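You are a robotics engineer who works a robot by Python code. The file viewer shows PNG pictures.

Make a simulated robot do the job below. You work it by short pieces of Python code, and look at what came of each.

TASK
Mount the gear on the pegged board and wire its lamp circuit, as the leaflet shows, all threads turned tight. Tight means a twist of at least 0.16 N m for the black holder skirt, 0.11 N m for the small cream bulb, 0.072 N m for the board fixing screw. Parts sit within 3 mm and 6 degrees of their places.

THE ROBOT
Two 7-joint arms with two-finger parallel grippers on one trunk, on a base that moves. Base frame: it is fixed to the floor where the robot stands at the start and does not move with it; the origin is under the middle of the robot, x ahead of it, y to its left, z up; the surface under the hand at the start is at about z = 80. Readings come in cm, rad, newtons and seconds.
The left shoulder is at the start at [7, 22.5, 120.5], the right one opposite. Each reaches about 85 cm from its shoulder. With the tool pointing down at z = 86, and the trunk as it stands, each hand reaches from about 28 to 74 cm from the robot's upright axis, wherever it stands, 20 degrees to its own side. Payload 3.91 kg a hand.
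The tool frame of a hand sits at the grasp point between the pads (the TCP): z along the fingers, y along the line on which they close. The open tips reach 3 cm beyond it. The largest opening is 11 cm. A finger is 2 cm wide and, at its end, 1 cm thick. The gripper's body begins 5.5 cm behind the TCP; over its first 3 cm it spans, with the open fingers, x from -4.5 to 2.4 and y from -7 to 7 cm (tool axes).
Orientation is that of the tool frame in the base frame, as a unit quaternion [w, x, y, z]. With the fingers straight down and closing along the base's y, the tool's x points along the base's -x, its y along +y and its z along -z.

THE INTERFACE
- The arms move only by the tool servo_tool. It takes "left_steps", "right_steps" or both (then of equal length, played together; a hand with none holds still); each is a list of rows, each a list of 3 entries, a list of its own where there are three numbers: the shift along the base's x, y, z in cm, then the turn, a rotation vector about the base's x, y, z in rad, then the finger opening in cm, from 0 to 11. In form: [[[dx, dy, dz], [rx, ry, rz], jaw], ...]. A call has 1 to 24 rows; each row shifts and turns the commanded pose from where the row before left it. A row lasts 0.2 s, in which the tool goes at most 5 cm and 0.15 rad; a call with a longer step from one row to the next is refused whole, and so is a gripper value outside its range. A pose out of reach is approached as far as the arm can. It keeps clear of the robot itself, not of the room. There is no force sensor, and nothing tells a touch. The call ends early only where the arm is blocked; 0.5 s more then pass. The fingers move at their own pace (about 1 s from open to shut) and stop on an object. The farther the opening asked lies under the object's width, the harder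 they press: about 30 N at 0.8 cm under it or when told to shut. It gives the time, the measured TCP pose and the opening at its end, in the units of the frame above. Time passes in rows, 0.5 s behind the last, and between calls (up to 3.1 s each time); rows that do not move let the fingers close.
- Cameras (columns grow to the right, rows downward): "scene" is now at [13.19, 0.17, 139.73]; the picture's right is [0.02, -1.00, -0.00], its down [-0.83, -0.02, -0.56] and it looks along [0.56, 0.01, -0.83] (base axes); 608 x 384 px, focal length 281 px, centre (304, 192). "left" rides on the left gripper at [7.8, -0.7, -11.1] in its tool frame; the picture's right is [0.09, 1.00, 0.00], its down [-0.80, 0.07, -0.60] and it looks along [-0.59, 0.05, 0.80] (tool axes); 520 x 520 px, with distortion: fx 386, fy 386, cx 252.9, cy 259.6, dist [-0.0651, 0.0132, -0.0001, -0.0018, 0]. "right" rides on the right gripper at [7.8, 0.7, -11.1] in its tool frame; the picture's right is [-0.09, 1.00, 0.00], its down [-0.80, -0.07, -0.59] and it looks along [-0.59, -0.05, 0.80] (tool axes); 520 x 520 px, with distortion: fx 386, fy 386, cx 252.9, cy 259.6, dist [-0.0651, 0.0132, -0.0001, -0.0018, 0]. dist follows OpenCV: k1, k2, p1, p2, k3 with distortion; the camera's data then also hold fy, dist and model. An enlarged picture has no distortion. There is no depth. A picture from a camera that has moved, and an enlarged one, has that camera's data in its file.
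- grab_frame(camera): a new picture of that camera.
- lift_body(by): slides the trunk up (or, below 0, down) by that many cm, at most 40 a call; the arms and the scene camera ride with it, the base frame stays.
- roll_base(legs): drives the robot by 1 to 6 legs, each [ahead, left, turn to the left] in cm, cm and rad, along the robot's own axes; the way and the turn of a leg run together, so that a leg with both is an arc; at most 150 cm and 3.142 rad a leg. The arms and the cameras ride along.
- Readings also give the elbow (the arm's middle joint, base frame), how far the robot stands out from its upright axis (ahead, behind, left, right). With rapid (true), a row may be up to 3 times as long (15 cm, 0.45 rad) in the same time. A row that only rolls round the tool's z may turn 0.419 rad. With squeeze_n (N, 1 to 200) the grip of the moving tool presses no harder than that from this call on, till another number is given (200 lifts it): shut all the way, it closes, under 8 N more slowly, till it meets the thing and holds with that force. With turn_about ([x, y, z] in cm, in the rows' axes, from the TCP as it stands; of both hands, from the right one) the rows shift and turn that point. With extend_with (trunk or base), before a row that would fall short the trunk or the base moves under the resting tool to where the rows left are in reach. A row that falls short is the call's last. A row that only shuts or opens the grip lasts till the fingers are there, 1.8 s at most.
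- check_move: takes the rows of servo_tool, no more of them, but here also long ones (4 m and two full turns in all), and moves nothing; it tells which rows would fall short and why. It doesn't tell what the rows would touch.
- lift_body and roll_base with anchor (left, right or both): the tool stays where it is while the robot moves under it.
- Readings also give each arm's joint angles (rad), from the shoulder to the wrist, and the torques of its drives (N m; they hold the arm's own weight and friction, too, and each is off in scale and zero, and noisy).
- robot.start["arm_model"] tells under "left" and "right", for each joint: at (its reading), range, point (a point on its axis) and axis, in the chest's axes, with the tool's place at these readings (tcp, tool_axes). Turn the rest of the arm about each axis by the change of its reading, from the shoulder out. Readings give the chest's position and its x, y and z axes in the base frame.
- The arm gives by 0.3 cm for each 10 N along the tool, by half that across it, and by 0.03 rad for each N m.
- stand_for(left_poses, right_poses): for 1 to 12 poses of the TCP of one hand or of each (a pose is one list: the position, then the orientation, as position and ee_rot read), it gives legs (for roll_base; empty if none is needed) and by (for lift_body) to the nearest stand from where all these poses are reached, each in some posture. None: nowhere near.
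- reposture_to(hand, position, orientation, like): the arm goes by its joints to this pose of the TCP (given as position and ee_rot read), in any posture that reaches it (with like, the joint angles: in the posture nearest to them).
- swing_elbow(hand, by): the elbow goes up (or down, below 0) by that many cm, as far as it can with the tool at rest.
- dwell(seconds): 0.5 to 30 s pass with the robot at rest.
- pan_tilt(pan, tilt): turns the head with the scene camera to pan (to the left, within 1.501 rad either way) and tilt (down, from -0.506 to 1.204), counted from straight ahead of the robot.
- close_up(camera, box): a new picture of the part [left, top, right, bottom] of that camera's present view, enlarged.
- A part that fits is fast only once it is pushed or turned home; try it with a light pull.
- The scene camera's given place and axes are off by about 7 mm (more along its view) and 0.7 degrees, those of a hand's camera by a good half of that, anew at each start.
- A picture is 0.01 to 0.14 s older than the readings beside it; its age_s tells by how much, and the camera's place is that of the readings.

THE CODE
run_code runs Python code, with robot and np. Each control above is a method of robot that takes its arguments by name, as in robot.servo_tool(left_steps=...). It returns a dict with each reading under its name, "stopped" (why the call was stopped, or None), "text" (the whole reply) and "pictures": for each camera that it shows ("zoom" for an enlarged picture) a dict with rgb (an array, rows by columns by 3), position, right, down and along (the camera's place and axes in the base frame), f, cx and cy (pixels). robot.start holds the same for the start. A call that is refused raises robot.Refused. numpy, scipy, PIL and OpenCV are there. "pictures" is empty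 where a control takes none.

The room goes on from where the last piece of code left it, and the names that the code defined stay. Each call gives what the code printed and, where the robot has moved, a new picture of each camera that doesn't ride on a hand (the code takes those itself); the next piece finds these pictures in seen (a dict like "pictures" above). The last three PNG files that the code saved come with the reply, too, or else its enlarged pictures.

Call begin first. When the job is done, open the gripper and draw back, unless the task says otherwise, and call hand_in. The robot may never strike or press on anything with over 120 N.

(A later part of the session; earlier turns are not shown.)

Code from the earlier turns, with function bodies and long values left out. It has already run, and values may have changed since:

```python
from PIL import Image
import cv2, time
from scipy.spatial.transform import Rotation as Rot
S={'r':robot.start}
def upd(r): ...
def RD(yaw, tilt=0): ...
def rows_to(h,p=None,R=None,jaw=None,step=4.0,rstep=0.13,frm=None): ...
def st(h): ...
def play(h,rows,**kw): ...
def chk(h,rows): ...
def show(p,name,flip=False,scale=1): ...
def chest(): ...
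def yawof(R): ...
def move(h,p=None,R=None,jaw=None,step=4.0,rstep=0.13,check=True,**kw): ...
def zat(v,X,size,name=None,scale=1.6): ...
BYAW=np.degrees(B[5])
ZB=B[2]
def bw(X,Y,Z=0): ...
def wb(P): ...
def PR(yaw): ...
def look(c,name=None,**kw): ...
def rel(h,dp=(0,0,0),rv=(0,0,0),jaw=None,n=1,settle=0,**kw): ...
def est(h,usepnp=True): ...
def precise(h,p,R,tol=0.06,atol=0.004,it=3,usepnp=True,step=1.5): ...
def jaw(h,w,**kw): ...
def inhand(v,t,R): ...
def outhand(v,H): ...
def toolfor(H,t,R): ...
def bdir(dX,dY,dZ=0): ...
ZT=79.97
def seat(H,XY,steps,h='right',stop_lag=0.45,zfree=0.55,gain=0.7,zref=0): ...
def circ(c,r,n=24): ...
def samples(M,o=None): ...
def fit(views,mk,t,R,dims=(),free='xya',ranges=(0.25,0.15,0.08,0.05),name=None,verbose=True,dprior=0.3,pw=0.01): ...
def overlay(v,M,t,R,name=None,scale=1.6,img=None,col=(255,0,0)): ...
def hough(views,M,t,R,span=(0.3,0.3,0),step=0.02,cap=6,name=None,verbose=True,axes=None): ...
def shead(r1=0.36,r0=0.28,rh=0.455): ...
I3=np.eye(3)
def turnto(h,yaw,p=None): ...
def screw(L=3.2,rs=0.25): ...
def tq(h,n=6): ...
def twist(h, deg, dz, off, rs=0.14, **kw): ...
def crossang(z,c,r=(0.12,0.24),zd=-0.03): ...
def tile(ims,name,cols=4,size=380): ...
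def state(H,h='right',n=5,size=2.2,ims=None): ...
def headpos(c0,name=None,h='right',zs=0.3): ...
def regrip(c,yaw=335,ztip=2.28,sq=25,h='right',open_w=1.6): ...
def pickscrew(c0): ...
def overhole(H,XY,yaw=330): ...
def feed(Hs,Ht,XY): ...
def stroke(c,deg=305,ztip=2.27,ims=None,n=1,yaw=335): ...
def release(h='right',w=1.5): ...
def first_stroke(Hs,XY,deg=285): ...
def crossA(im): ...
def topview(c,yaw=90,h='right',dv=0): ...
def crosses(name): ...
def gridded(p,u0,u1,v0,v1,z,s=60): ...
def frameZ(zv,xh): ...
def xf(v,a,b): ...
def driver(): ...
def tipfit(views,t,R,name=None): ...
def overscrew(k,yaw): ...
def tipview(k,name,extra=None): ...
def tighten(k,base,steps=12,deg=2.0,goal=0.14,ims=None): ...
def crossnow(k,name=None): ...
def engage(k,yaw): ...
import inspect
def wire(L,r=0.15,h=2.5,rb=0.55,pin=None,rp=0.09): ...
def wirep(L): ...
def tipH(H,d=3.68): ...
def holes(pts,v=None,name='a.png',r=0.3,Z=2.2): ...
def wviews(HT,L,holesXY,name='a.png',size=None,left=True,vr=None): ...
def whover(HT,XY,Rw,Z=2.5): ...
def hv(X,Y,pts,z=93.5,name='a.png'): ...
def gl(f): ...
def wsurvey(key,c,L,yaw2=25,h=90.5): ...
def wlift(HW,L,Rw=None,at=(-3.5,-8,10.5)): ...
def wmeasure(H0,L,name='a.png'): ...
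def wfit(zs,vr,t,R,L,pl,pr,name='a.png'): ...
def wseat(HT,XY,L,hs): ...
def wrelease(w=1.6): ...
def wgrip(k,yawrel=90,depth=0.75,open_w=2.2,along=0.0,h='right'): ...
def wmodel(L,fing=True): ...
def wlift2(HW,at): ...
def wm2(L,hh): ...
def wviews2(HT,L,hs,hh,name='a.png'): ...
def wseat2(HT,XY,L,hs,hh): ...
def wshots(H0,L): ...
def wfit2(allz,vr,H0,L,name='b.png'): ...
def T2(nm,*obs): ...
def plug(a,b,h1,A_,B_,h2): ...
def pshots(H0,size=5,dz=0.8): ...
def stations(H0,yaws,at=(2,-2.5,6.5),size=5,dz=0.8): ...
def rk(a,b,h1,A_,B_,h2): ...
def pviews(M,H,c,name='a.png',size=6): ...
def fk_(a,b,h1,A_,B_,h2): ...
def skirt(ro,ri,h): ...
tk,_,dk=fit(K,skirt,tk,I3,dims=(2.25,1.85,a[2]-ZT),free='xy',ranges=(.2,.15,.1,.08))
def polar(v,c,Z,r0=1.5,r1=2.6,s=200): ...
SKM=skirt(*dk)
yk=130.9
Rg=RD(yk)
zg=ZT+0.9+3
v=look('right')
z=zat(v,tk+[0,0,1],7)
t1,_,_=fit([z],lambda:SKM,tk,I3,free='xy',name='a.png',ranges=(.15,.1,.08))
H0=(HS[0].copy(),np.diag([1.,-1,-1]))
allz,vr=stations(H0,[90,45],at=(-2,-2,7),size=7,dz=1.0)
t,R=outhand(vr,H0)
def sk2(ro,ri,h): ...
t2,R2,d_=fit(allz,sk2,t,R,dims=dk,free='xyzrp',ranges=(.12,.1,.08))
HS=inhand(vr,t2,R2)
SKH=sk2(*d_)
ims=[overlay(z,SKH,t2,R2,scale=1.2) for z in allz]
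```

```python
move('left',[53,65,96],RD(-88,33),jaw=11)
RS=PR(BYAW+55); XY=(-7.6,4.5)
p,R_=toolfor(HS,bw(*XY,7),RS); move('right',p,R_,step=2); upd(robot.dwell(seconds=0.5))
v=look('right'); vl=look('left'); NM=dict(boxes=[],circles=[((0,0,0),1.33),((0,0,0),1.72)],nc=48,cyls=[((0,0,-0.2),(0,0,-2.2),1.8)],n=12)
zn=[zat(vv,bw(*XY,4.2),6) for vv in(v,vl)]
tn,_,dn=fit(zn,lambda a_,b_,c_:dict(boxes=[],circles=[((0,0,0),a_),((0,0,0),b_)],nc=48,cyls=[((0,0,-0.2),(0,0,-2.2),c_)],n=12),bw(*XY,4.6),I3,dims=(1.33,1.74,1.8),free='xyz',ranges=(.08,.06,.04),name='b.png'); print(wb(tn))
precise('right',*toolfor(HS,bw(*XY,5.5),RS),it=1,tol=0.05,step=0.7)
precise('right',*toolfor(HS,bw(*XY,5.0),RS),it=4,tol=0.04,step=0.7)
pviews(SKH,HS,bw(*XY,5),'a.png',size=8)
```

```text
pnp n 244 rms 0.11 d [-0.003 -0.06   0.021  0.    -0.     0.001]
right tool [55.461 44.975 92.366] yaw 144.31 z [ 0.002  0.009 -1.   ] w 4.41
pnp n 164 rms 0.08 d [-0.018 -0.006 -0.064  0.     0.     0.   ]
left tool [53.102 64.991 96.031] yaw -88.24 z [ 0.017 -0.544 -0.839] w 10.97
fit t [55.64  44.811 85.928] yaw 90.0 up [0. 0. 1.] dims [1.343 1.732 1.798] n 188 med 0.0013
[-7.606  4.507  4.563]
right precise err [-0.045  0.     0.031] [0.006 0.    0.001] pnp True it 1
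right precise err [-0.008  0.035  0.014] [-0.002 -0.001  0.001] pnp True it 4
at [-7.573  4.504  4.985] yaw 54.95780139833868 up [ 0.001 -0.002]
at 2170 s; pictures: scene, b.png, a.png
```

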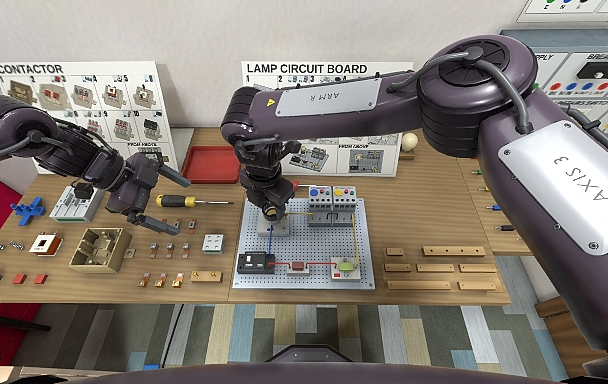

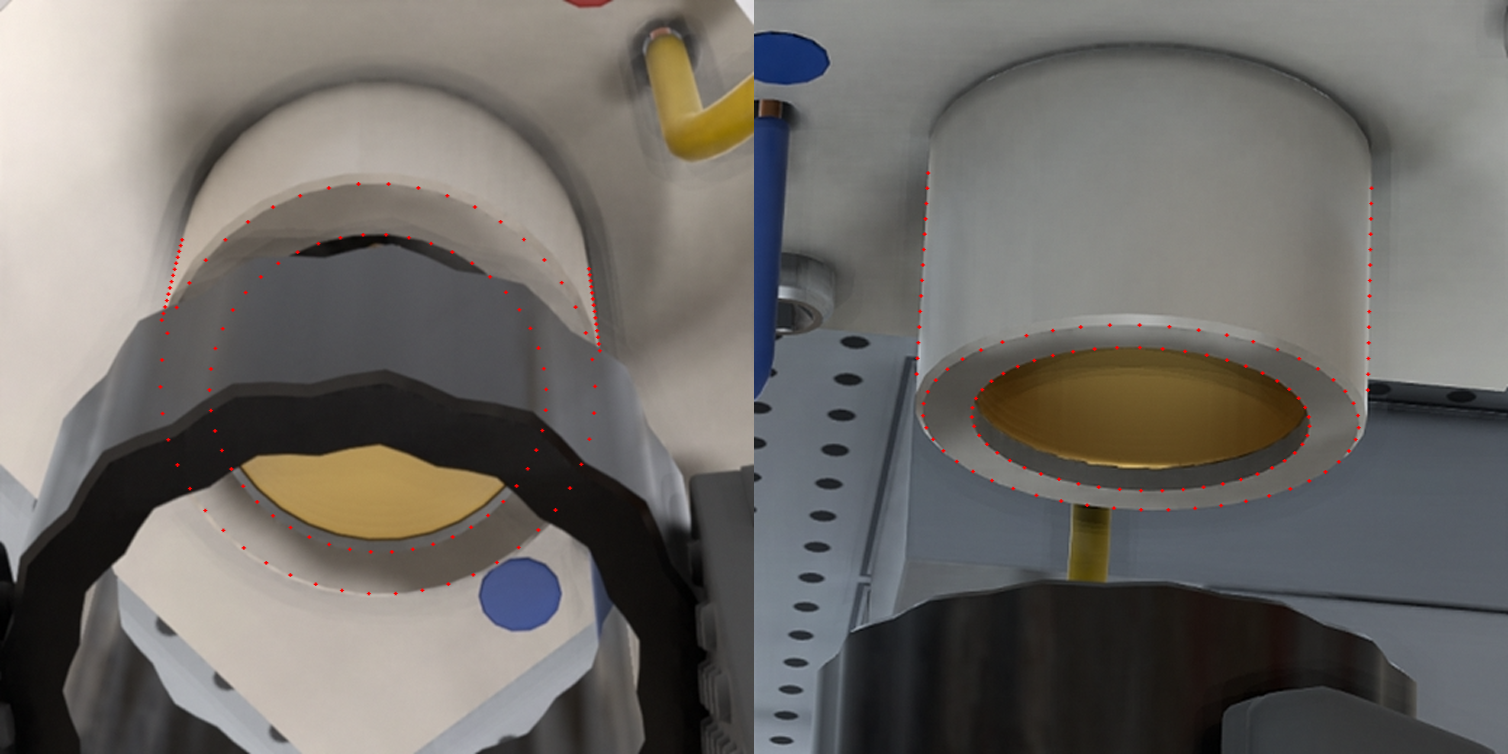

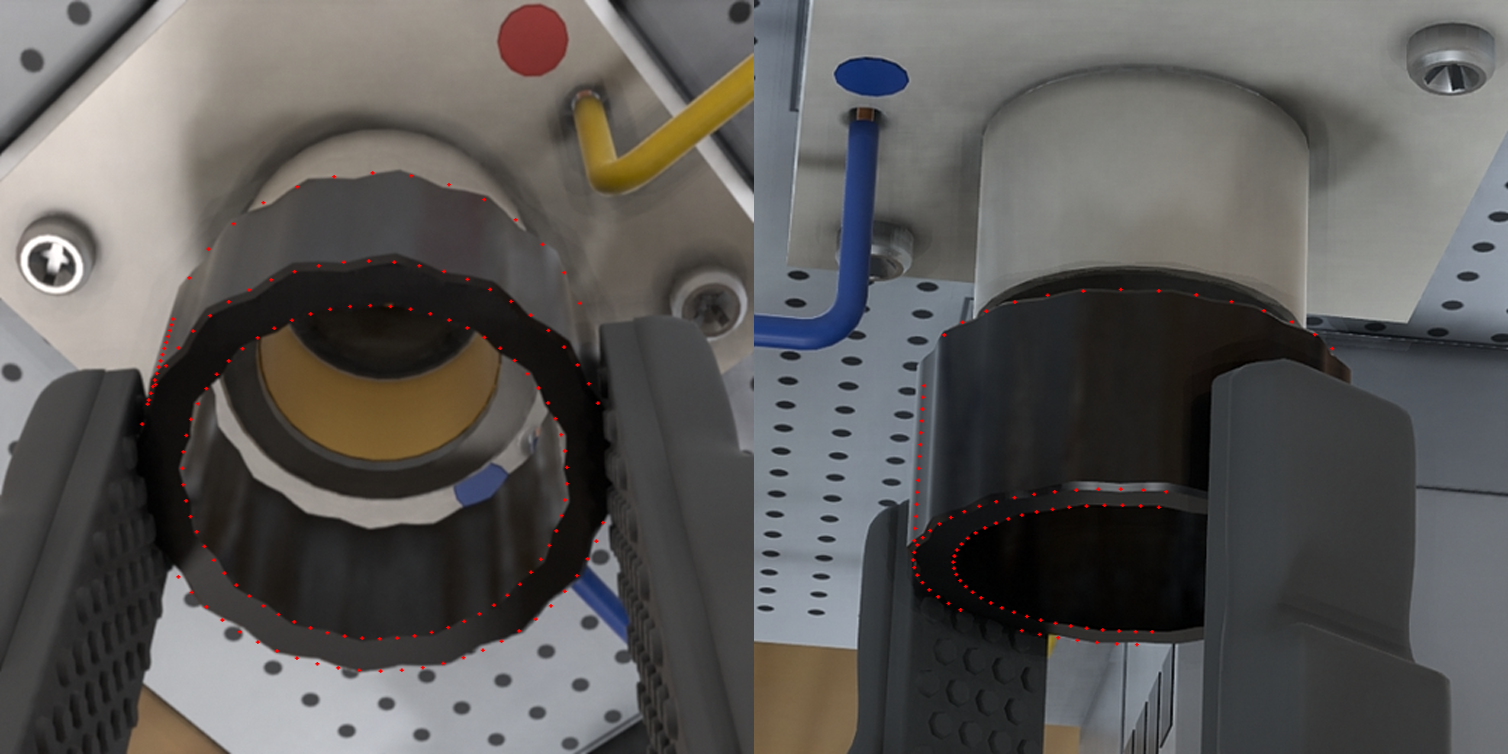

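```python
XY=(-7.603,4.504)
v,lag=seat(HS,XY,[0.2,0.12,0.12,0.12,0.15,0.15,0.2,0.2,0.2,0.2,0.2,0.2,0.2,0.2,0.15,0.1,0.1,0.1],gain=0.5,zfree=4.3,stop_lag=0.16)
pviews(SKH,HS,bw(*XY,4),'a.png',size=8)
```

```text
cmd 4.79 at [-7.613  4.43   4.798] yaw 54.98 up [-0.006 -0.001] lag 0.01 pnp True w 4.41 tq [16.86, 0.3, 6.3, -0.4]
cmd 4.67 at [-7.674  4.544  4.712] yaw 54.98 up [-0.006 -0.001] lag 0.05 pnp True w 4.41 tq [16.79, 0.42, 6.21, -0.26]
cmd 4.55 at [-7.608  4.498  4.533] yaw 54.97 up [-0.006 -0.001] lag -0.01 pnp True w 4.41 tq [16.62, 0.2, 6.2, -0.47]
cmd 4.43 at [-7.639  4.519  4.437] yaw 54.99 up [-0.006 -0.001] lag 0.01 pnp True w 4.41 tq [16.53, 0.33, 6.17, -0.27]
cmd 4.28 at [-7.583  4.484  4.254] yaw 54.98 up [-0.006 -0.001] lag -0.02 pnp True w 4.41 tq [16.76, 0.33, 6.14, -0.31]
cmd 4.13 at [-7.6    4.451  4.176] yaw 54.94 up [-0.007 -0.001] lag 0.05 pnp True w 4.41 tq [16.37, 0.16, 6.05, 0.19]
cmd 3.93 at [-7.59   4.452  3.931] yaw 54.99 up [-0.008 -0.002] lag 0.01 pnp True w 4.41 tq [15.79, 0.8, 6.18, 0.38]
cmd 3.73 at [-7.601  4.453  3.724] yaw 55.01 up [-0.006 -0.001] lag -0.0 pnp True w 4.41 tq [16.26, 0.04, 6.12, -0.09]
cmd 3.53 at [-7.622  4.46   3.515] yaw 55.01 up [-0.006 -0.001] lag -0.01 pnp True w 4.41 tq [16.43, 0.44, 6.04, -0.19]
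cmd 3.33 at [-7.538  4.498  3.322] yaw 54.98 up [-0.006 -0.001] lag -0.0 pnp True w 4.41 tq [16.49, 0.32, 5.97, -0.37]
cmd 3.13 at [-7.542  4.532  3.122] yaw 54.98 up [-0.006 -0.001] lag -0.0 pnp True w 4.41 tq [16.66, 0.41, 6.32, -0.2]
cmd 2.93 at [-7.609  4.521  2.915] yaw 54.99 up [-0.007 -0.001] lag -0.01 pnp True w 4.41 tq [16.54, 0.82, 6.19, 0.78]
cmd 2.73 at [-7.608  4.521  2.914] yaw 55.0 up [-0.008 -0.002] lag 0.19 pnp True w 4.43 tq [15.28, 1.05, 5.05, 0.81]
at [-7.608  4.521  2.914] yaw 54.996405676365534 up [-0.008 -0.002]
at 2177 s; pictures: scene, a.png
```

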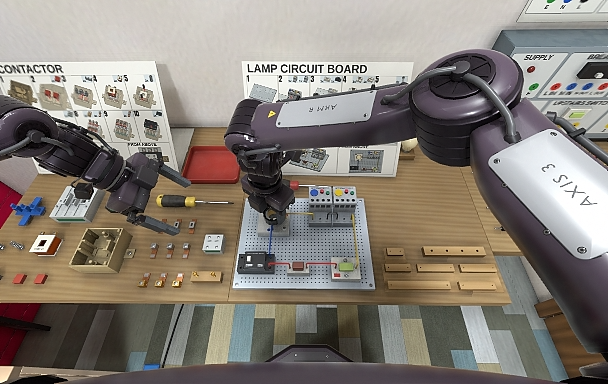

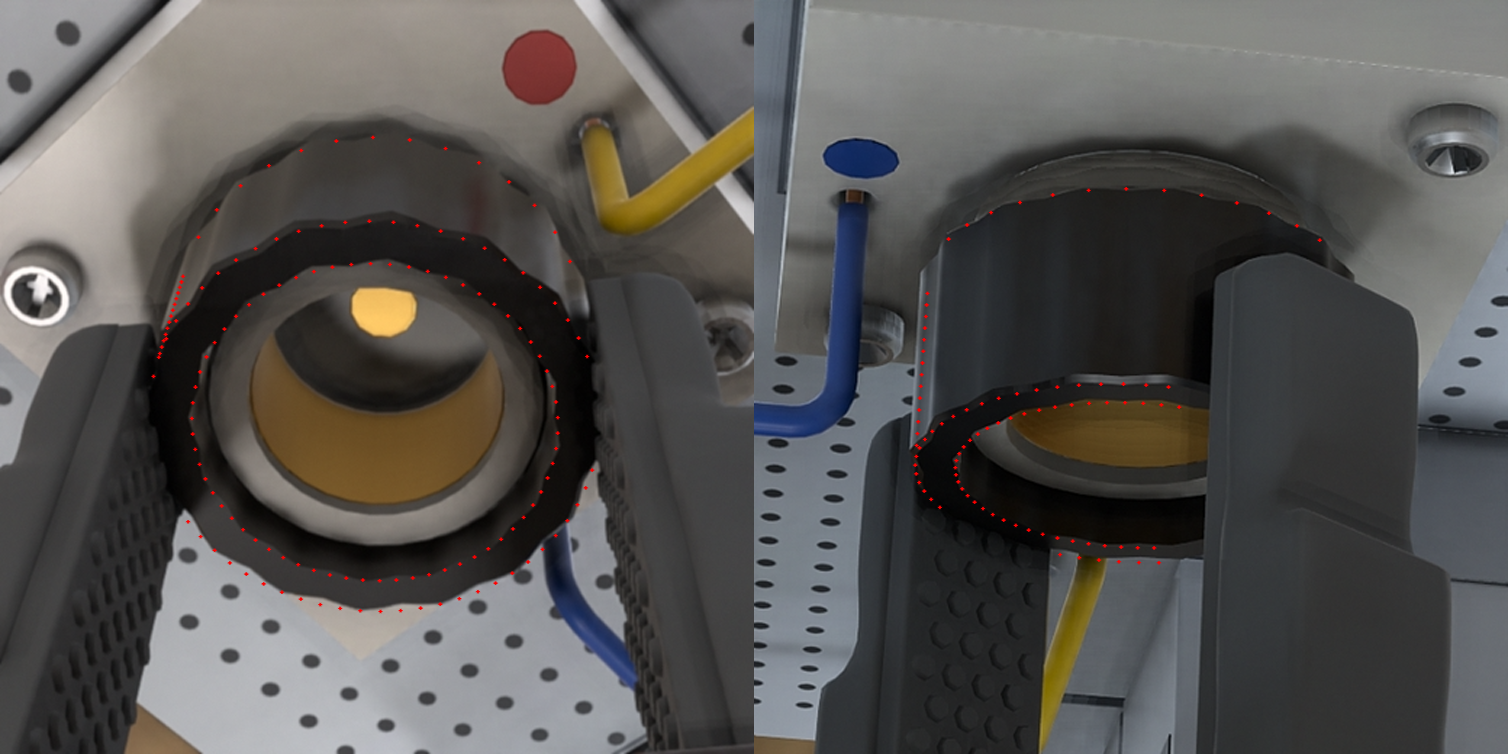

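```python
off=HS[0]*[1,1,0]
print('base tq',tq('right',6)[6])
for i in range(3):
    r=twist('right',-9,0.0,off); print('now',r['right_joint torques'][6]); state(HS,n=2)
pviews(SKH,HS,bw(*XY,4),'a.png',size=8)
```

```text
base tq -0.015000000000000001
now -0.01
yaw 135.7 at [-7.609  4.515  2.906] pnp True w 4.43 tq [14.35  4.69  0.01] q7 0.52
now 0.06
yaw 126.7 at [-7.598  4.523  2.895] pnp True w 4.42 tq [15.76   5.965  0.03 ] q7 0.677
now 0.02
yaw 117.6 at [-7.595  4.525  2.888] pnp True w 4.42 tq [15.045  5.385  0.015] q7 0.812
at [-7.595  4.525  2.889] yaw 28.26861726835136 up [-0.005  0.007]
at 2185 s; pictures: scene, a.png
```

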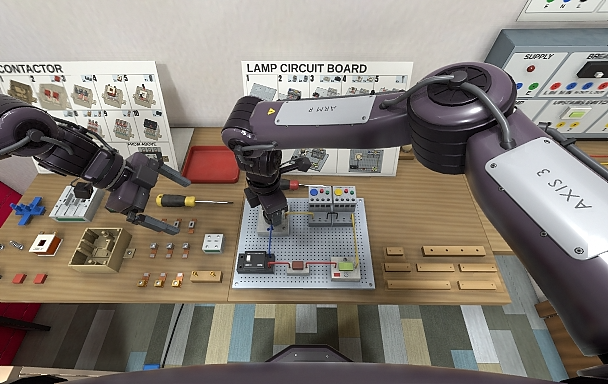

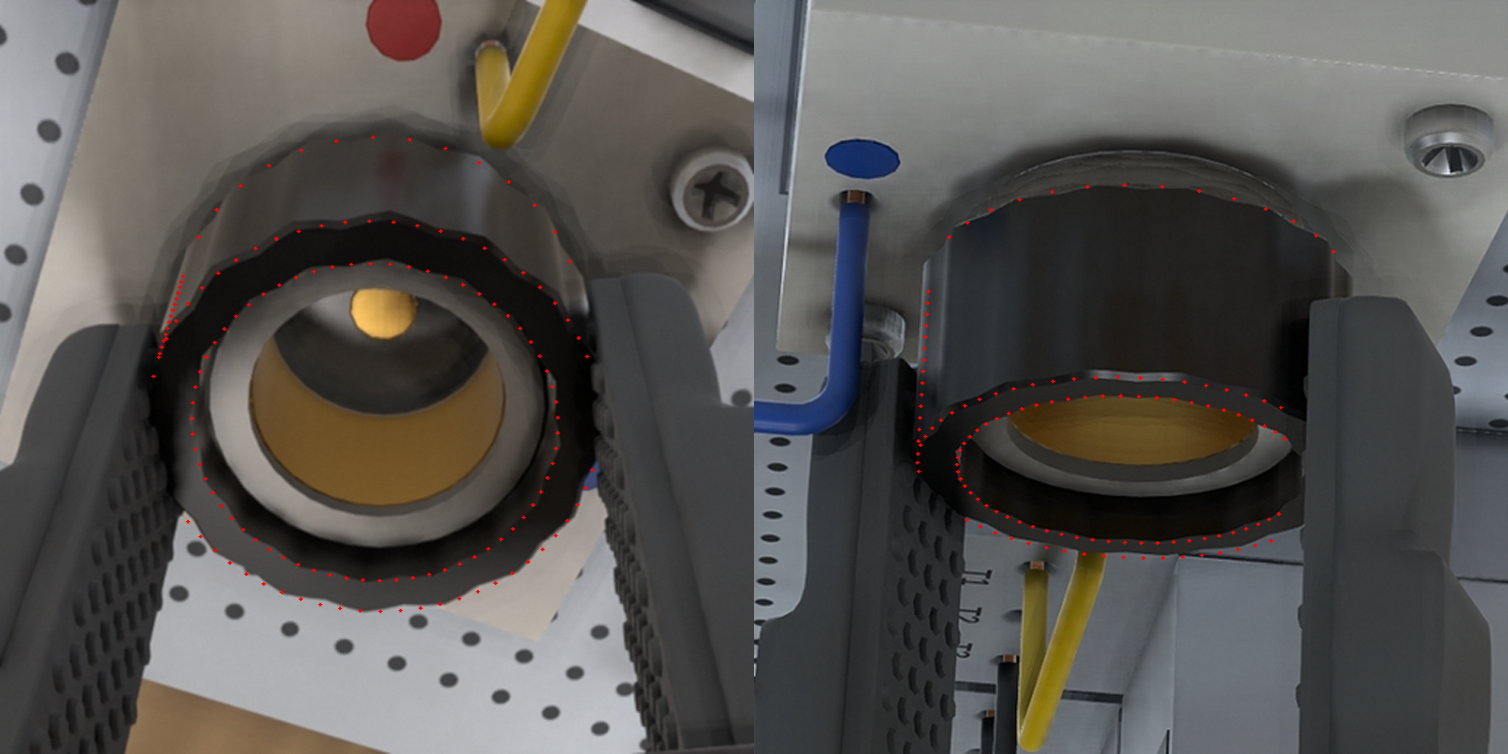

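```python
LC=(-7.603,4.504); SK={'z':2.888,'deg':27}
def ringz(name=None):
    vl=look('left',verbose=False); z=zat(vl,bw(*LC,SK['z']+1),7)
    t_=hough([z],SKM,bw(*LC,SK['z']),I3,span=(0,0,0.12),step=0.01,verbose=False); t_,_,_=fit([z],lambda:SKM,t_,I3,free='z',ranges=(.08,.06),verbose=False,name=name)
    SK['z']=wb(t_)[2]; return SK['z']
def sgrip(yaw=152.3,ztip=3.25,sq=12):
    jaw('right',5.3)
    P=bw(*LC,ztip+3); v=est('right'); cur=yawof(v['tR'])%360
    if abs(yaw-cur)>8:
        mid=yaw-5; precise_q(P,RD(mid),1)
    v=precise_q(P,RD(yaw),3)
    r=rel('right',jaw=0,squeeze_n=sq); r=upd(robot.dwell(seconds=0.5)); v=est('right'); H=inhand(v,bw(*LC,SK['z']),I3); return H,v
def precise_q(p,R,it,tol=0.06,atol=0.012):
    for k in range(it+1):
        v=est('right'); d=np.array(p)-v['tp']; rv=Rot.from_matrix(R@v['tR'].T).as_rotvec()
        if (np.abs(d[:2]).max()<tol and abs(d[2])<0.15 and np.abs(rv[:2]).max()<0.008 and abs(rv[2])<atol) or k==it: break
        r=rel('right',d,rv,n=int(max(1,np.ceil(np.linalg.norm(d)/0.5),np.ceil(np.linalg.norm(rv)/0.14))),settle=1); assert not r['stopped']
    return v
def sstroke(parts=2,end=116.3):
    H,v=sgrip(); y0=yawof(v['tR'])%360; w=S['r']['right_grip_width']; dg=y0-end; qs=[]
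    for k in range(parts):
        r=twist('right',-dg/parts,0.35*dg/parts/360,H[0]*[1,1,0]); qs.append(r['right_joint torques'][6]); assert not r['stopped']
        if qs[-1]>0.15: break
    v=est('right'); y1=yawof(v['tR'])%360; SK['deg']+=y0-y1
    print('off',H[0][:2],'w',w,'yaw',round(y0,1),'->',round(y1,1),'tq',qs,'total',round(SK['deg']),'ringZ',round(ringz(),3),'tcp',wb(v['tp']))
    return max(qs)
rel('right',[0,0,0.15]); print(ringz())
for i in range(2): sstroke()
ringz('b.png'); pviews(SKM,(np.array([0,0,3.4]),np.diag([1.,-1,-1])),bw(*XY,4),'a.png',size=9)
```

```text
2.8951575149111615
width 5.32
off [0.047 0.006] w 4.49 yaw 152.1 -> 116.5 tq [0.02, 0.02] total 63 ringZ 2.869 tcp [-7.648  4.474  6.253]
width 5.28
off [ 0.066 -0.001] w 4.53 yaw 152.4 -> 116.2 tq [0.02, 0.0] total 99 ringZ 2.848 tcp [-7.663  4.477  6.217]
at [-7.663  4.472  2.817] yaw 26.90026709499919 up [ 0.001 -0.   ]
at 2202 s; pictures: scene, b.png, a.png
```

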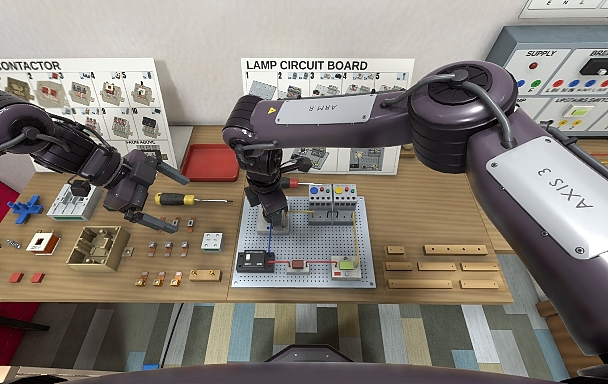

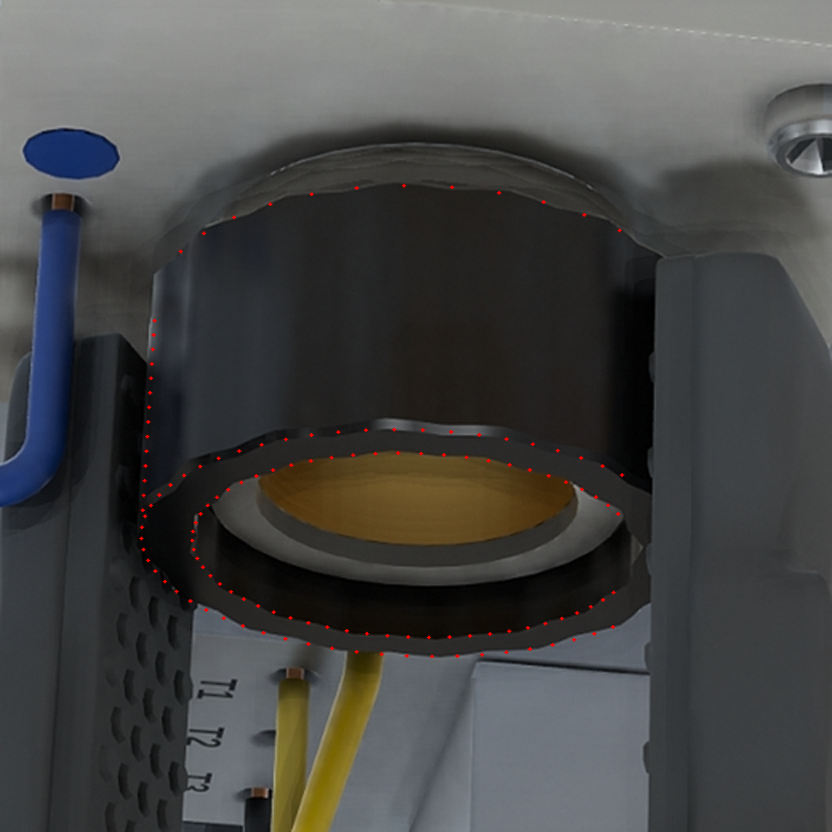

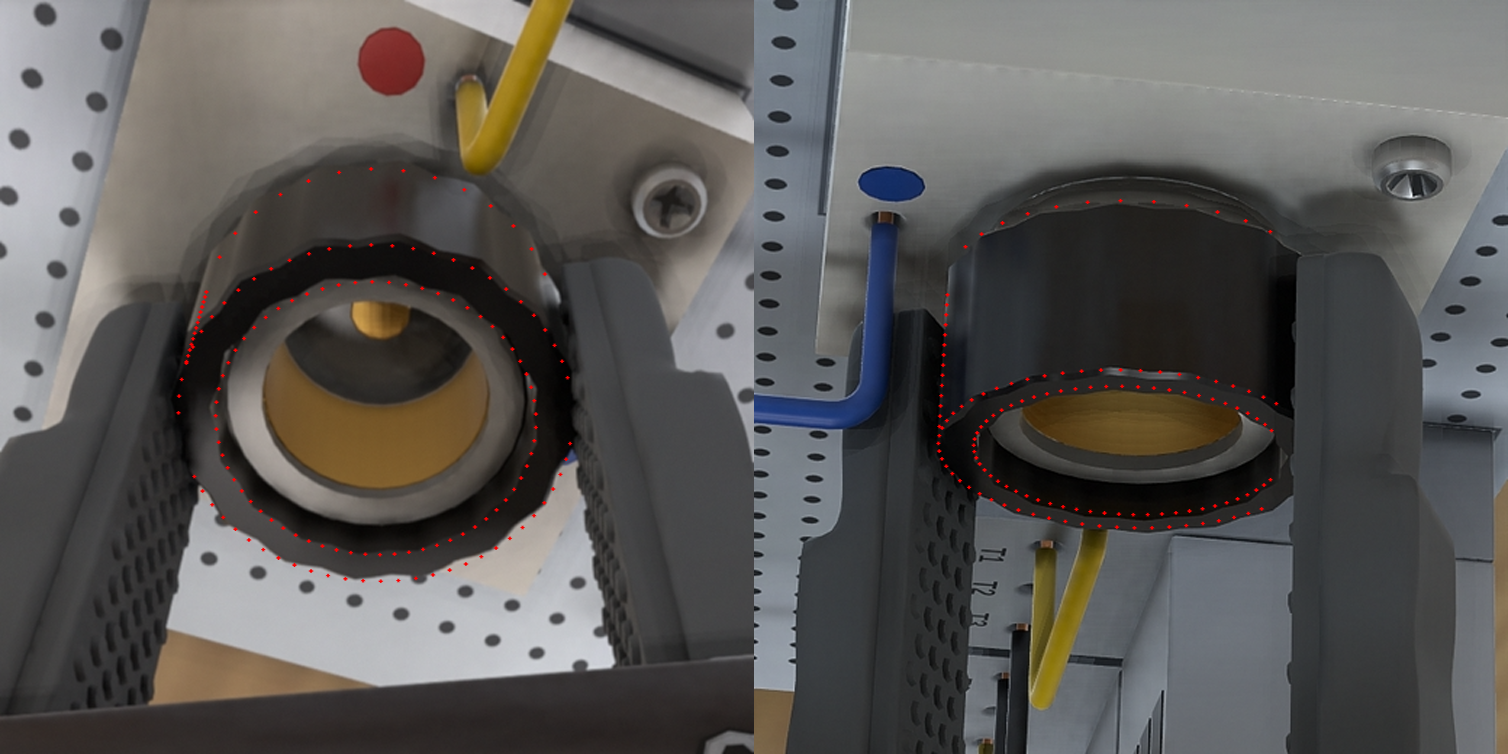

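```python
for i in range(10):
    qq=sstroke()
    if qq>0.12 or SK['z']<2.32: break
ringz('b.png'); st('right'); print(chest()[0])
```

```text
width 5.33
off [-0.002 -0.001] w 4.53 yaw 152.3 -> 116.2 tq [-0.02, 0.04] total 135 ringZ 2.833 tcp [-7.613  4.504  6.303]
width 5.31
off [-0.006 -0.001] w 4.47 yaw 152.4 -> 116.3 tq [0.02, 0.04] total 171 ringZ 2.813 tcp [-7.595  4.515  6.276]
width 5.35
off [-0.047  0.004] w 4.43 yaw 152.4 -> 116.1 tq [0.01, 0.04] total 207 ringZ 2.789 tcp [-7.567  4.527  6.257]
width 5.32
off [-0.012 -0.001] w 4.52 yaw 152.1 -> 116.5 tq [0.04, 0.01] total 243 ringZ 2.768 tcp [-7.598  4.516  6.208]
width 5.27
off [-0.018  0.004] w 4.53 yaw 152.2 -> 116.6 tq [0.04, 0.04] total 279 ringZ 2.751 tcp [-7.61   4.495  6.295]
width 5.34
off [0.01  0.005] w 4.5 yaw 152.2 -> 116.2 tq [0.03, 0.03] total 315 ringZ 2.727 tcp [-7.604  4.499  6.213]
width 5.33
off [-0.026  0.003] w 4.44 yaw 152.4 -> 116.5 tq [0.02, 0.03] total 351 ringZ 2.706 tcp [-7.584  4.515  6.194]
width 5.33
off [-0.072 -0.001] w 4.38 yaw 152.1 -> 116.3 tq [0.07, -0.05] total 386 ringZ 2.684 tcp [-7.547  4.545  6.208]
width 5.3
off [0.039 0.003] w 4.48 yaw 152.2 -> 116.4 tq [0.03, 0.03] total 422 ringZ 2.665 tcp [-7.642  4.481  6.203]
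width 5.3
off [0.01  0.004] w 4.52 yaw 152.7 -> 116.3 tq [0.01, 0.01] total 459 ringZ 2.651 tcp [-7.603  4.505  6.239]
right t 2273.4 p [55.66 44.8  87.66] z [-0.001  0.003 -1.   ] yaw 116.2 w 4.52 q [ 1.58 -0.14 -1.95  1.16 -1.21  0.15  0.87] tq [15.84, 0.9, 6.59, -0.21, 0.39, -0.16, 0.01]
[  8.459  36.431 124.31 ]
at 2273 s; pictures: scene, b.png
```

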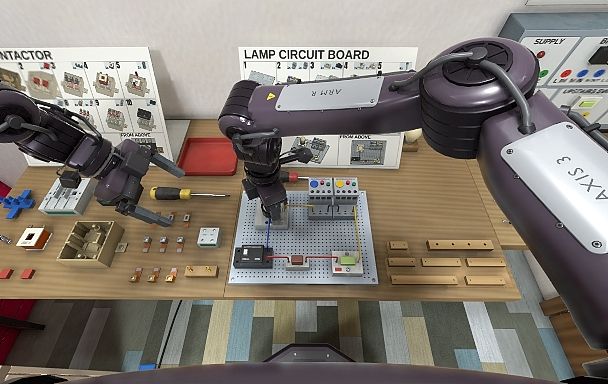

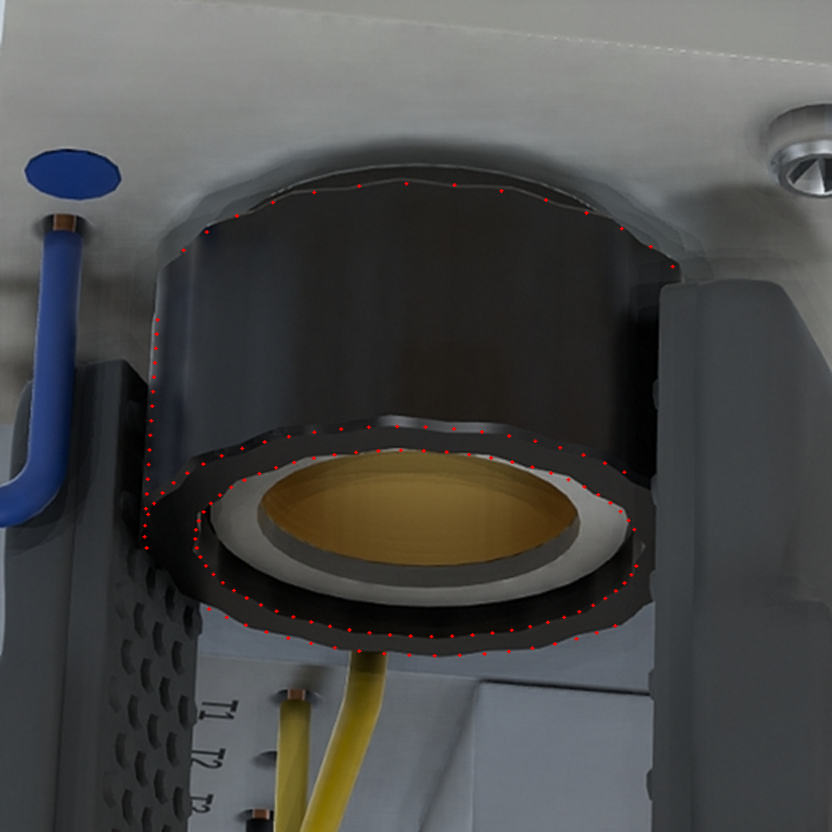

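```python
def sstroke(parts=3,end=116.3,lim=0.11):
    H,v=sgrip(); y0=yawof(v['tR'])%360; w=S['r']['right_grip_width']; dg=y0-end; qs=[]
    for k in range(parts):
        r=twist('right',-dg/parts,0.2*dg/parts/360,H[0]*[1,1,0]); qs.append(r['right_joint torques'][6]); assert not r['stopped']
        if qs[-1]>lim: break
    v=est('right'); y1=yawof(v['tR'])%360; SK['deg']+=y0-y1; SK['H']=H
    print('off',H[0][:2],'w',w,'yaw',round(y0,1),'->',round(y1,1),'tq',qs,'total',round(SK['deg']),'ringZ',round(ringz(),3),'tcp',wb(v['tp']))
    return max(qs)
st('left')
for i in range(12):
    qq=sstroke()
    if qq>0.11 or SK['z']<2.25: break
ringz('b.png'); st('right'); print(chest()[0])
```

```text
left t 2273.4 p [53.09 64.88 95.99] z [ 0.017 -0.545 -0.838] yaw -88.3 w 10.97 q [ 2.08  1.27 -2.34  1.82 -0.92  0.55  0.65] tq [11.32, -5.22, 8.86, -0.41, 0.72, 0.47, 0.14]
width 5.33
off [ 0.008 -0.003] w 4.51 yaw 152.5 -> 116.6 tq [0.04, 0.01, 0.04] total 494 ringZ 2.631 tcp [-7.603  4.515  6.254]
width 5.51
off [ 0.013 -0.002] w 4.44 yaw 152.3 -> 116.6 tq [0.07, 0.01, 0.03] total 530 ringZ 2.611 tcp [-7.629  4.502  6.181]
width 5.35
off [0.068 0.004] w 4.42 yaw 152.3 -> 116.6 tq [-0.01, 0.03, 0.07] total 566 ringZ 2.588 tcp [-7.657  4.479  6.161]
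width 5.32
off [-0.021  0.006] w 4.49 yaw 152.1 -> 116.4 tq [0.01, 0.01, 0.04] total 601 ringZ 2.569 tcp [-7.595  4.502  6.177]
width 5.29
off [-0.081  0.006] w 4.52 yaw 152.2 -> 116.5 tq [0.03, 0.0, 0.04] total 637 ringZ 2.547 tcp [-7.545  4.525  6.251]
width 5.35
off [0.005 0.   ] w 4.52 yaw 151.9 -> 116.6 tq [0.05, 0.07, 0.03] total 672 ringZ 2.526 tcp [-7.639  4.488  6.272]
width 5.83
off [-0.085 -0.005] w 4.45 yaw 151.9 -> 116.7 tq [0.0, 0.0, 0.02] total 708 ringZ 2.508 tcp [-7.562  4.536  6.299]
width 5.26
off [-0.025 -0.001] w 4.42 yaw 152.5 -> 116.3 tq [0.03, 0.05, 0.04] total 744 ringZ 2.488 tcp [-7.576  4.522  6.178]
width 5.32
off [-0.013 -0.001] w 4.48 yaw 152.4 -> 116.4 tq [-0.05, 0.02, 0.03] total 780 ringZ 2.472 tcp [-7.607  4.506  6.273]
width 5.8
off [-0.019  0.003] w 4.52 yaw 152.3 -> 116.3 tq [0.05, 0.03, 0.06] total 816 ringZ 2.448 tcp [-7.599  4.515  6.24 ]
width 5.33
off [-0.004 -0.001] w 4.54 yaw 152.1 -> 116.4 tq [0.06, 0.02, 0.04] total 852 ringZ 2.428 tcp [-7.615  4.515  6.167]
width 5.54
off [0.047 0.002] w 4.47 yaw 152.2 -> 116.6 tq [0.05, 0.04, 0.04] total 887 ringZ 2.408 tcp [-7.633  4.493  6.191]
right t 2364.4 p [55.72 44.83 87.6 ] z [-0.003  0.003 -1.   ] yaw 116.5 w 4.47 q [ 1.61 -0.14 -1.96  1.18 -1.21  0.18  0.88] tq [17.21, 2.4, 6.38, -0.67, -0.12, -0.26, 0.04]
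[  8.487  36.521 123.16 ]
at 2364 s; pictures: scene, b.png
```

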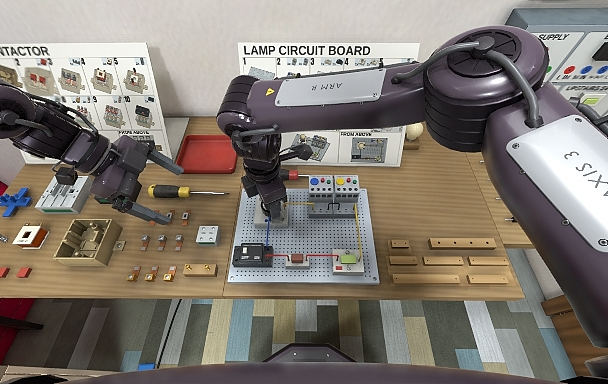

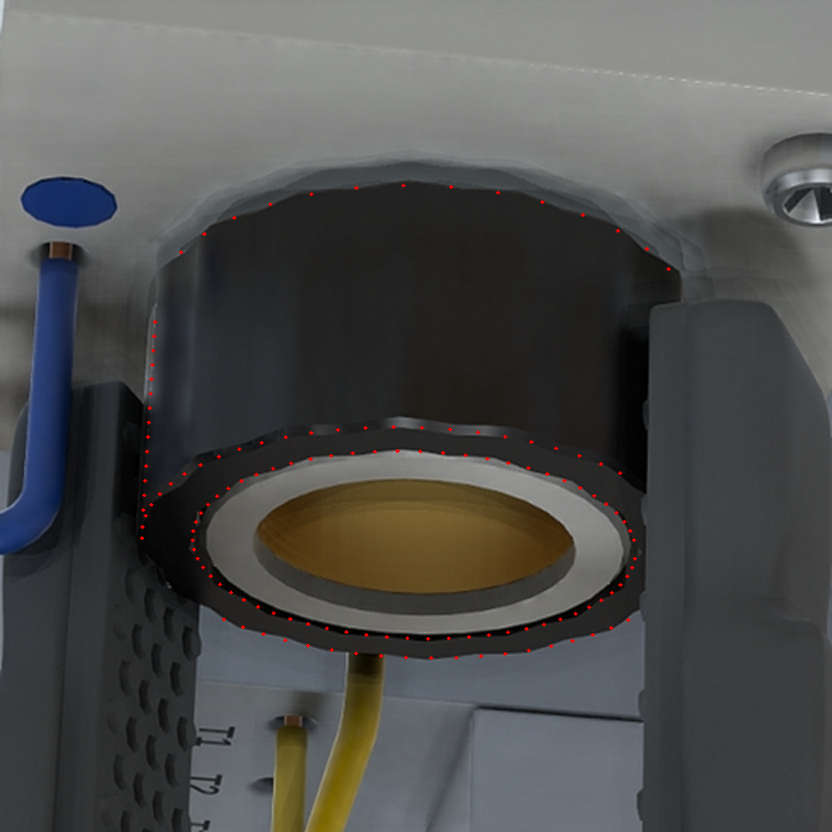

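```python
for i in range(12):
    qq=sstroke(parts=4)
    if qq>0.11 or SK['z']<2.18: break
ringz('b.png'); st('right'); print(chest()[0])
```

```text
width 5.48
off [-0.032  0.003] w 4.4 yaw 152.5 -> 116.2 tq [0.06, 0.05, 0.02, 0.02] total 924 ringZ 2.376 tcp [-7.587  4.518  6.327]
width 5.32
off [ 0.019 -0.001] w 4.48 yaw 152.3 -> 116.2 tq [0.04, 0.02, -0.03, 0.06] total 960 ringZ 2.368 tcp [-7.619  4.488  6.273]
width 5.28
off [ 0.029 -0.002] w 4.54 yaw 152.1 -> 116.7 tq [-0.02, 0.05, 0.05, 0.04] total 995 ringZ 2.353 tcp [-7.65   4.501  6.24 ]
width 5.35
off [0.008 0.004] w 4.54 yaw 152.4 -> 116.5 tq [0.02, -0.1, 0.02, 0.05] total 1031 ringZ 2.349 tcp [-7.63   4.497  6.231]
width 5.33
off [ 0.119 -0.   ] w 4.47 yaw 152.3 -> 116.9 tq [0.0, 0.04, 0.11, 0.19] total 1066 ringZ 2.348 tcp [-7.705  4.464  6.204]
right t 2405.7 p [55.63 44.92 87.48] z [-0.004  0.002 -1.   ] yaw 116.9 w 4.47 q [ 1.63 -0.15 -1.97  1.19 -1.2   0.21  0.89] tq [17.23, 2.67, 6.23, -0.93, -0.42, -0.23, 0.19]
[  8.474  36.414 122.62 ]
at 2406 s; pictures: scene, b.png
```

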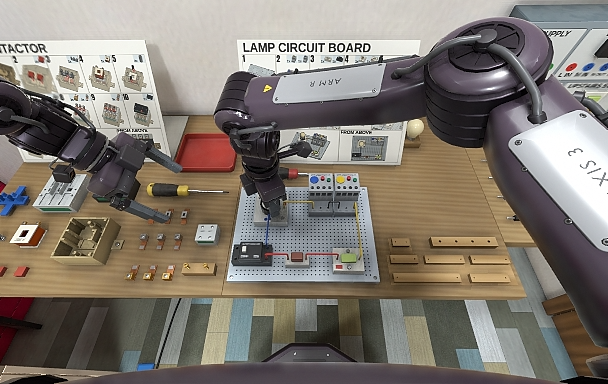

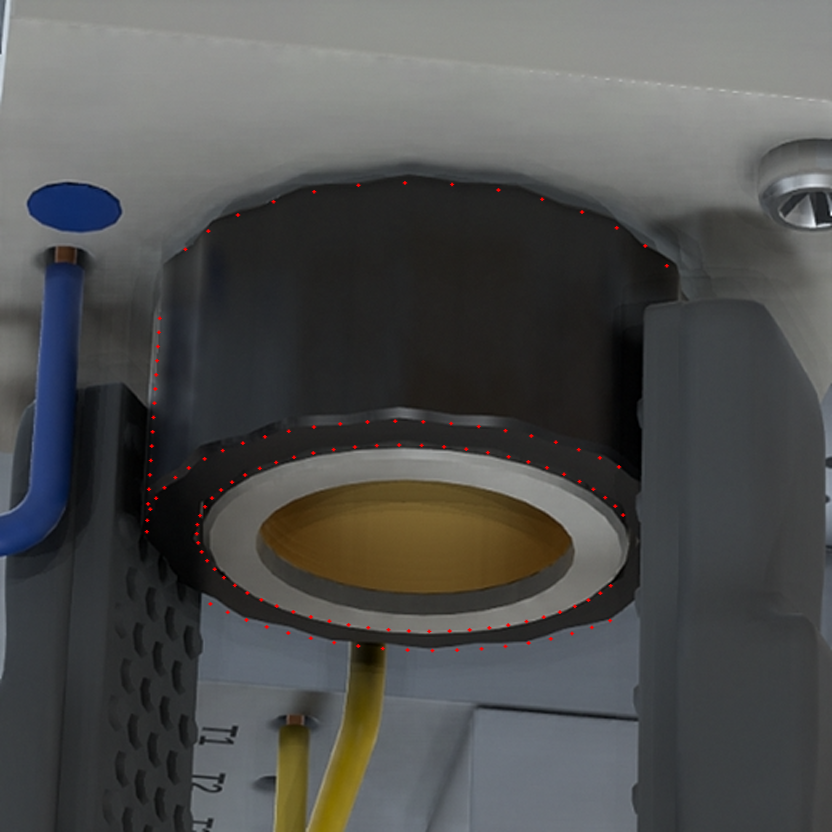

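```python
print('rest',tq('right',8)[6])
def ribphase(z0):
    v=look('right',verbose=False); z=zat(v,bw(*LC,z0+2.17),6); im=polar(z,bw(*LC,0),ZB+z0+2.17,r0=1.7,r1=2.45).astype(float).mean(2)
    return im
H,v=sgrip(sq=15); print('after grip',tq('right',6)[6],yawof(v['tR']))
def tstep(H,deg,n=6):
    r=twist('right',-deg,0.0,H[0]*[1,1,0]); q0=r['right_joint torques'][6]; q1=tq('right',n)[6]; v=est('right')
    print('yaw',round(yawof(v['tR'])%360,2),'now',q0,'rest',round(q1,3),'w',S['r']['right_grip_width'],'at',wb(outhand(v,H)[0])); return q0,q1
ims=[zat(look('right',verbose=False),bw(*LC,4),6)['rgb']]
for i in range(5):
    q0,q1=tstep(H,2.5)
    if q1>0.2 or q0>0.38: break
ims.append(zat(look('right',verbose=False),bw(*LC,4),6)['rgb']); show(cv2.resize(np.hstack(ims),None,fx=1.45,fy=1.45),'a.png')
```

```text
rest 0.17749999999999996
width 5.49
after grip -0.008333333333333333 152.0940808889434
yaw 150.08 now 0.22 rest 0.217 w 4.41 at [-7.603  4.504  2.336]
at 2421 s; pictures: scene, a.png
```

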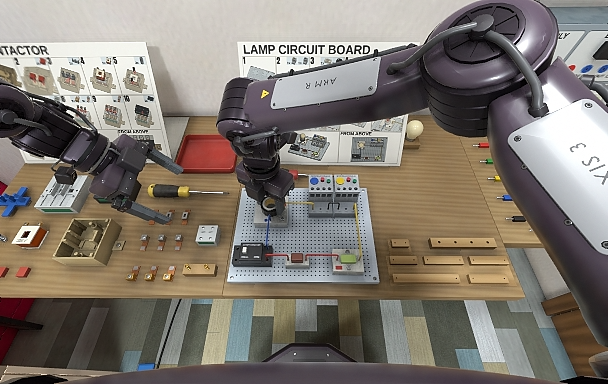

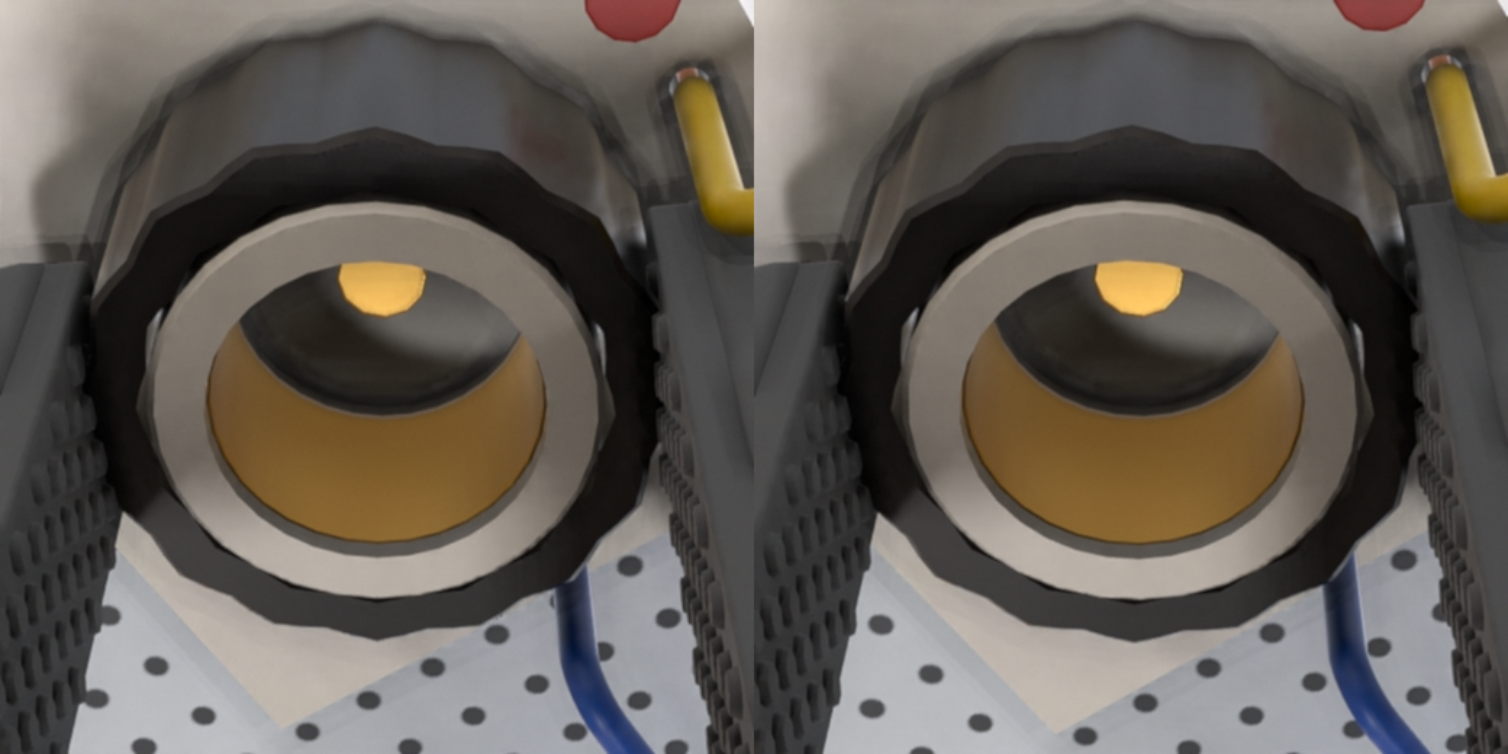

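```python
for i in range(6):
    q0,q1=tstep(H,2.5)
    if q1>0.285 or q0>0.38: break
ims.append(zat(look('right',verbose=False),bw(*LC,4),6)['rgb']); show(cv2.resize(np.hstack([ims[0],ims[-1]]),None,fx=1.45,fy=1.45),'a.png')
```

```text
yaw 147.77 now 0.25 rest 0.24 w 4.41 at [-7.602  4.503  2.336]
yaw 145.27 now 0.33 rest 0.283 w 4.41 at [-7.601  4.503  2.335]
yaw 142.8 now 0.3 rest 0.287 w 4.41 at [-7.602  4.502  2.332]
at 2432 s; pictures: scene, a.png
```

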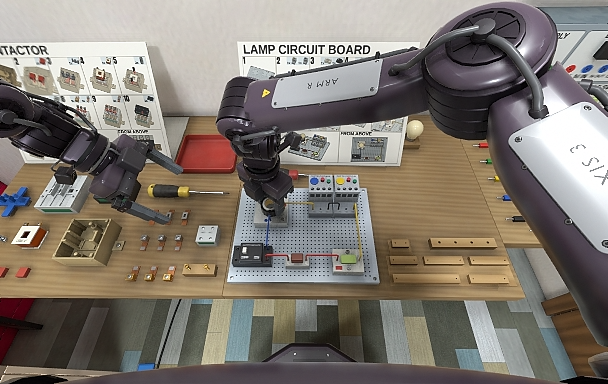

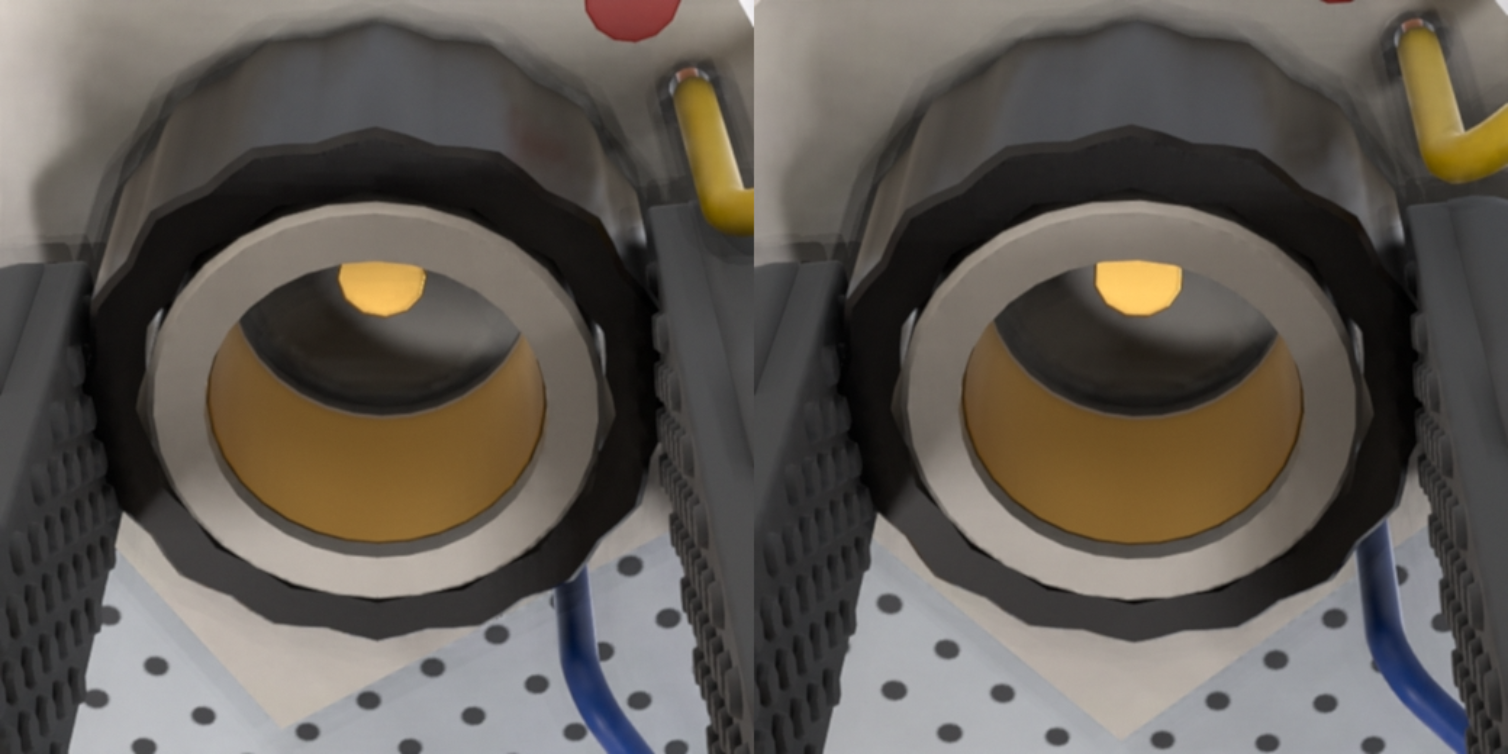

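```python
jaw('right',5.4); rel('right',[0,0,3],n=5); rel('right',[0,0,8],n=3,settle=1)
move('left',[48,66,102],RD(-90,10),jaw=6)
turnto('right',90,[48,20,103]); jaw('right',8)
v=look('right'); print(chest()[0]); st('left'); st('right')
r_=robot.close_up(camera='scene',box=[385,105,445,160]); Image.fromarray(r_['pictures']['zoom']['rgb']).resize((900,825),Image.BICUBIC).save('b.png')
print(robot.check_move.__doc__ if False else '', S['r']['text'][-700:])
```

```text
width 5.42
width 7.99
pnp n 220 rms 0.09 d [-0.004 -0.017 -0.041 -0.     0.     0.   ]
right tool [ 48.074  20.057 102.963] yaw 89.73 z [ 0.002 -0.007 -1.   ] w 7.99
[  8.397  36.124 126.11 ]
left t 2440.8 p [ 47.82  65.94 102.05] z [ 0.008 -0.169 -0.985] yaw -89.9 w 5.96 q [ 2.25  1.29 -2.26  2.1  -1.33  0.25  0.79] tq [10.66, -4.83, 7.83, -0.46, 0.17, 0.02, 0.01]
right t 2440.8 p [ 48.05  20.04 103.06] z [ 0.002 -0.007 -1.   ] yaw 89.7 w 7.99 q [ 2.12  0.71 -2.09  2.14 -1.24  0.27  1.36] tq [12.95, -0.59, 6.4, -0.8, 0.13, 0.04, -0.01]
 2.258, 2.1, -1.328, 0.251, 0.789]
left_joint torques: [10.66, -4.83, 7.83, -0.46, 0.17, 0.02, 0.01]
left_elbow: [45.61, 77.71, 131.59]
right_position: [51.6, 6.92, 103.06]
right_ee_rot: [-0.002, -0.607, 0.795, -0.003]
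right_grip_width: 7.99
right_joint angles: [2.122, 0.712, -2.086, 2.136, -1.244, 0.267, 1.358]
right_joint torques: [12.95, -0.59, 6.4, -0.8, 0.13, 0.04, -0.01]
right_elbow: [33.19, -13.66, 137.67]
trunk travel left (down, up): [-75.6, 18.4]
robot x, y, heading: [16.86, 32.7, -0.269]
stands out: [45.8, 26.5, 58.4, 48.2]
chest position: [17.46, 32.72, 126.11]
chest axes: [[0.9643, -0.2649, -0.0035], [0.2649, 0.9643, -0.0008], [0.0036, -0.0002, 1.0]]
head pan, tilt: [0.002, 0.97]
at 2441 s; pictures: scene, b.png
```

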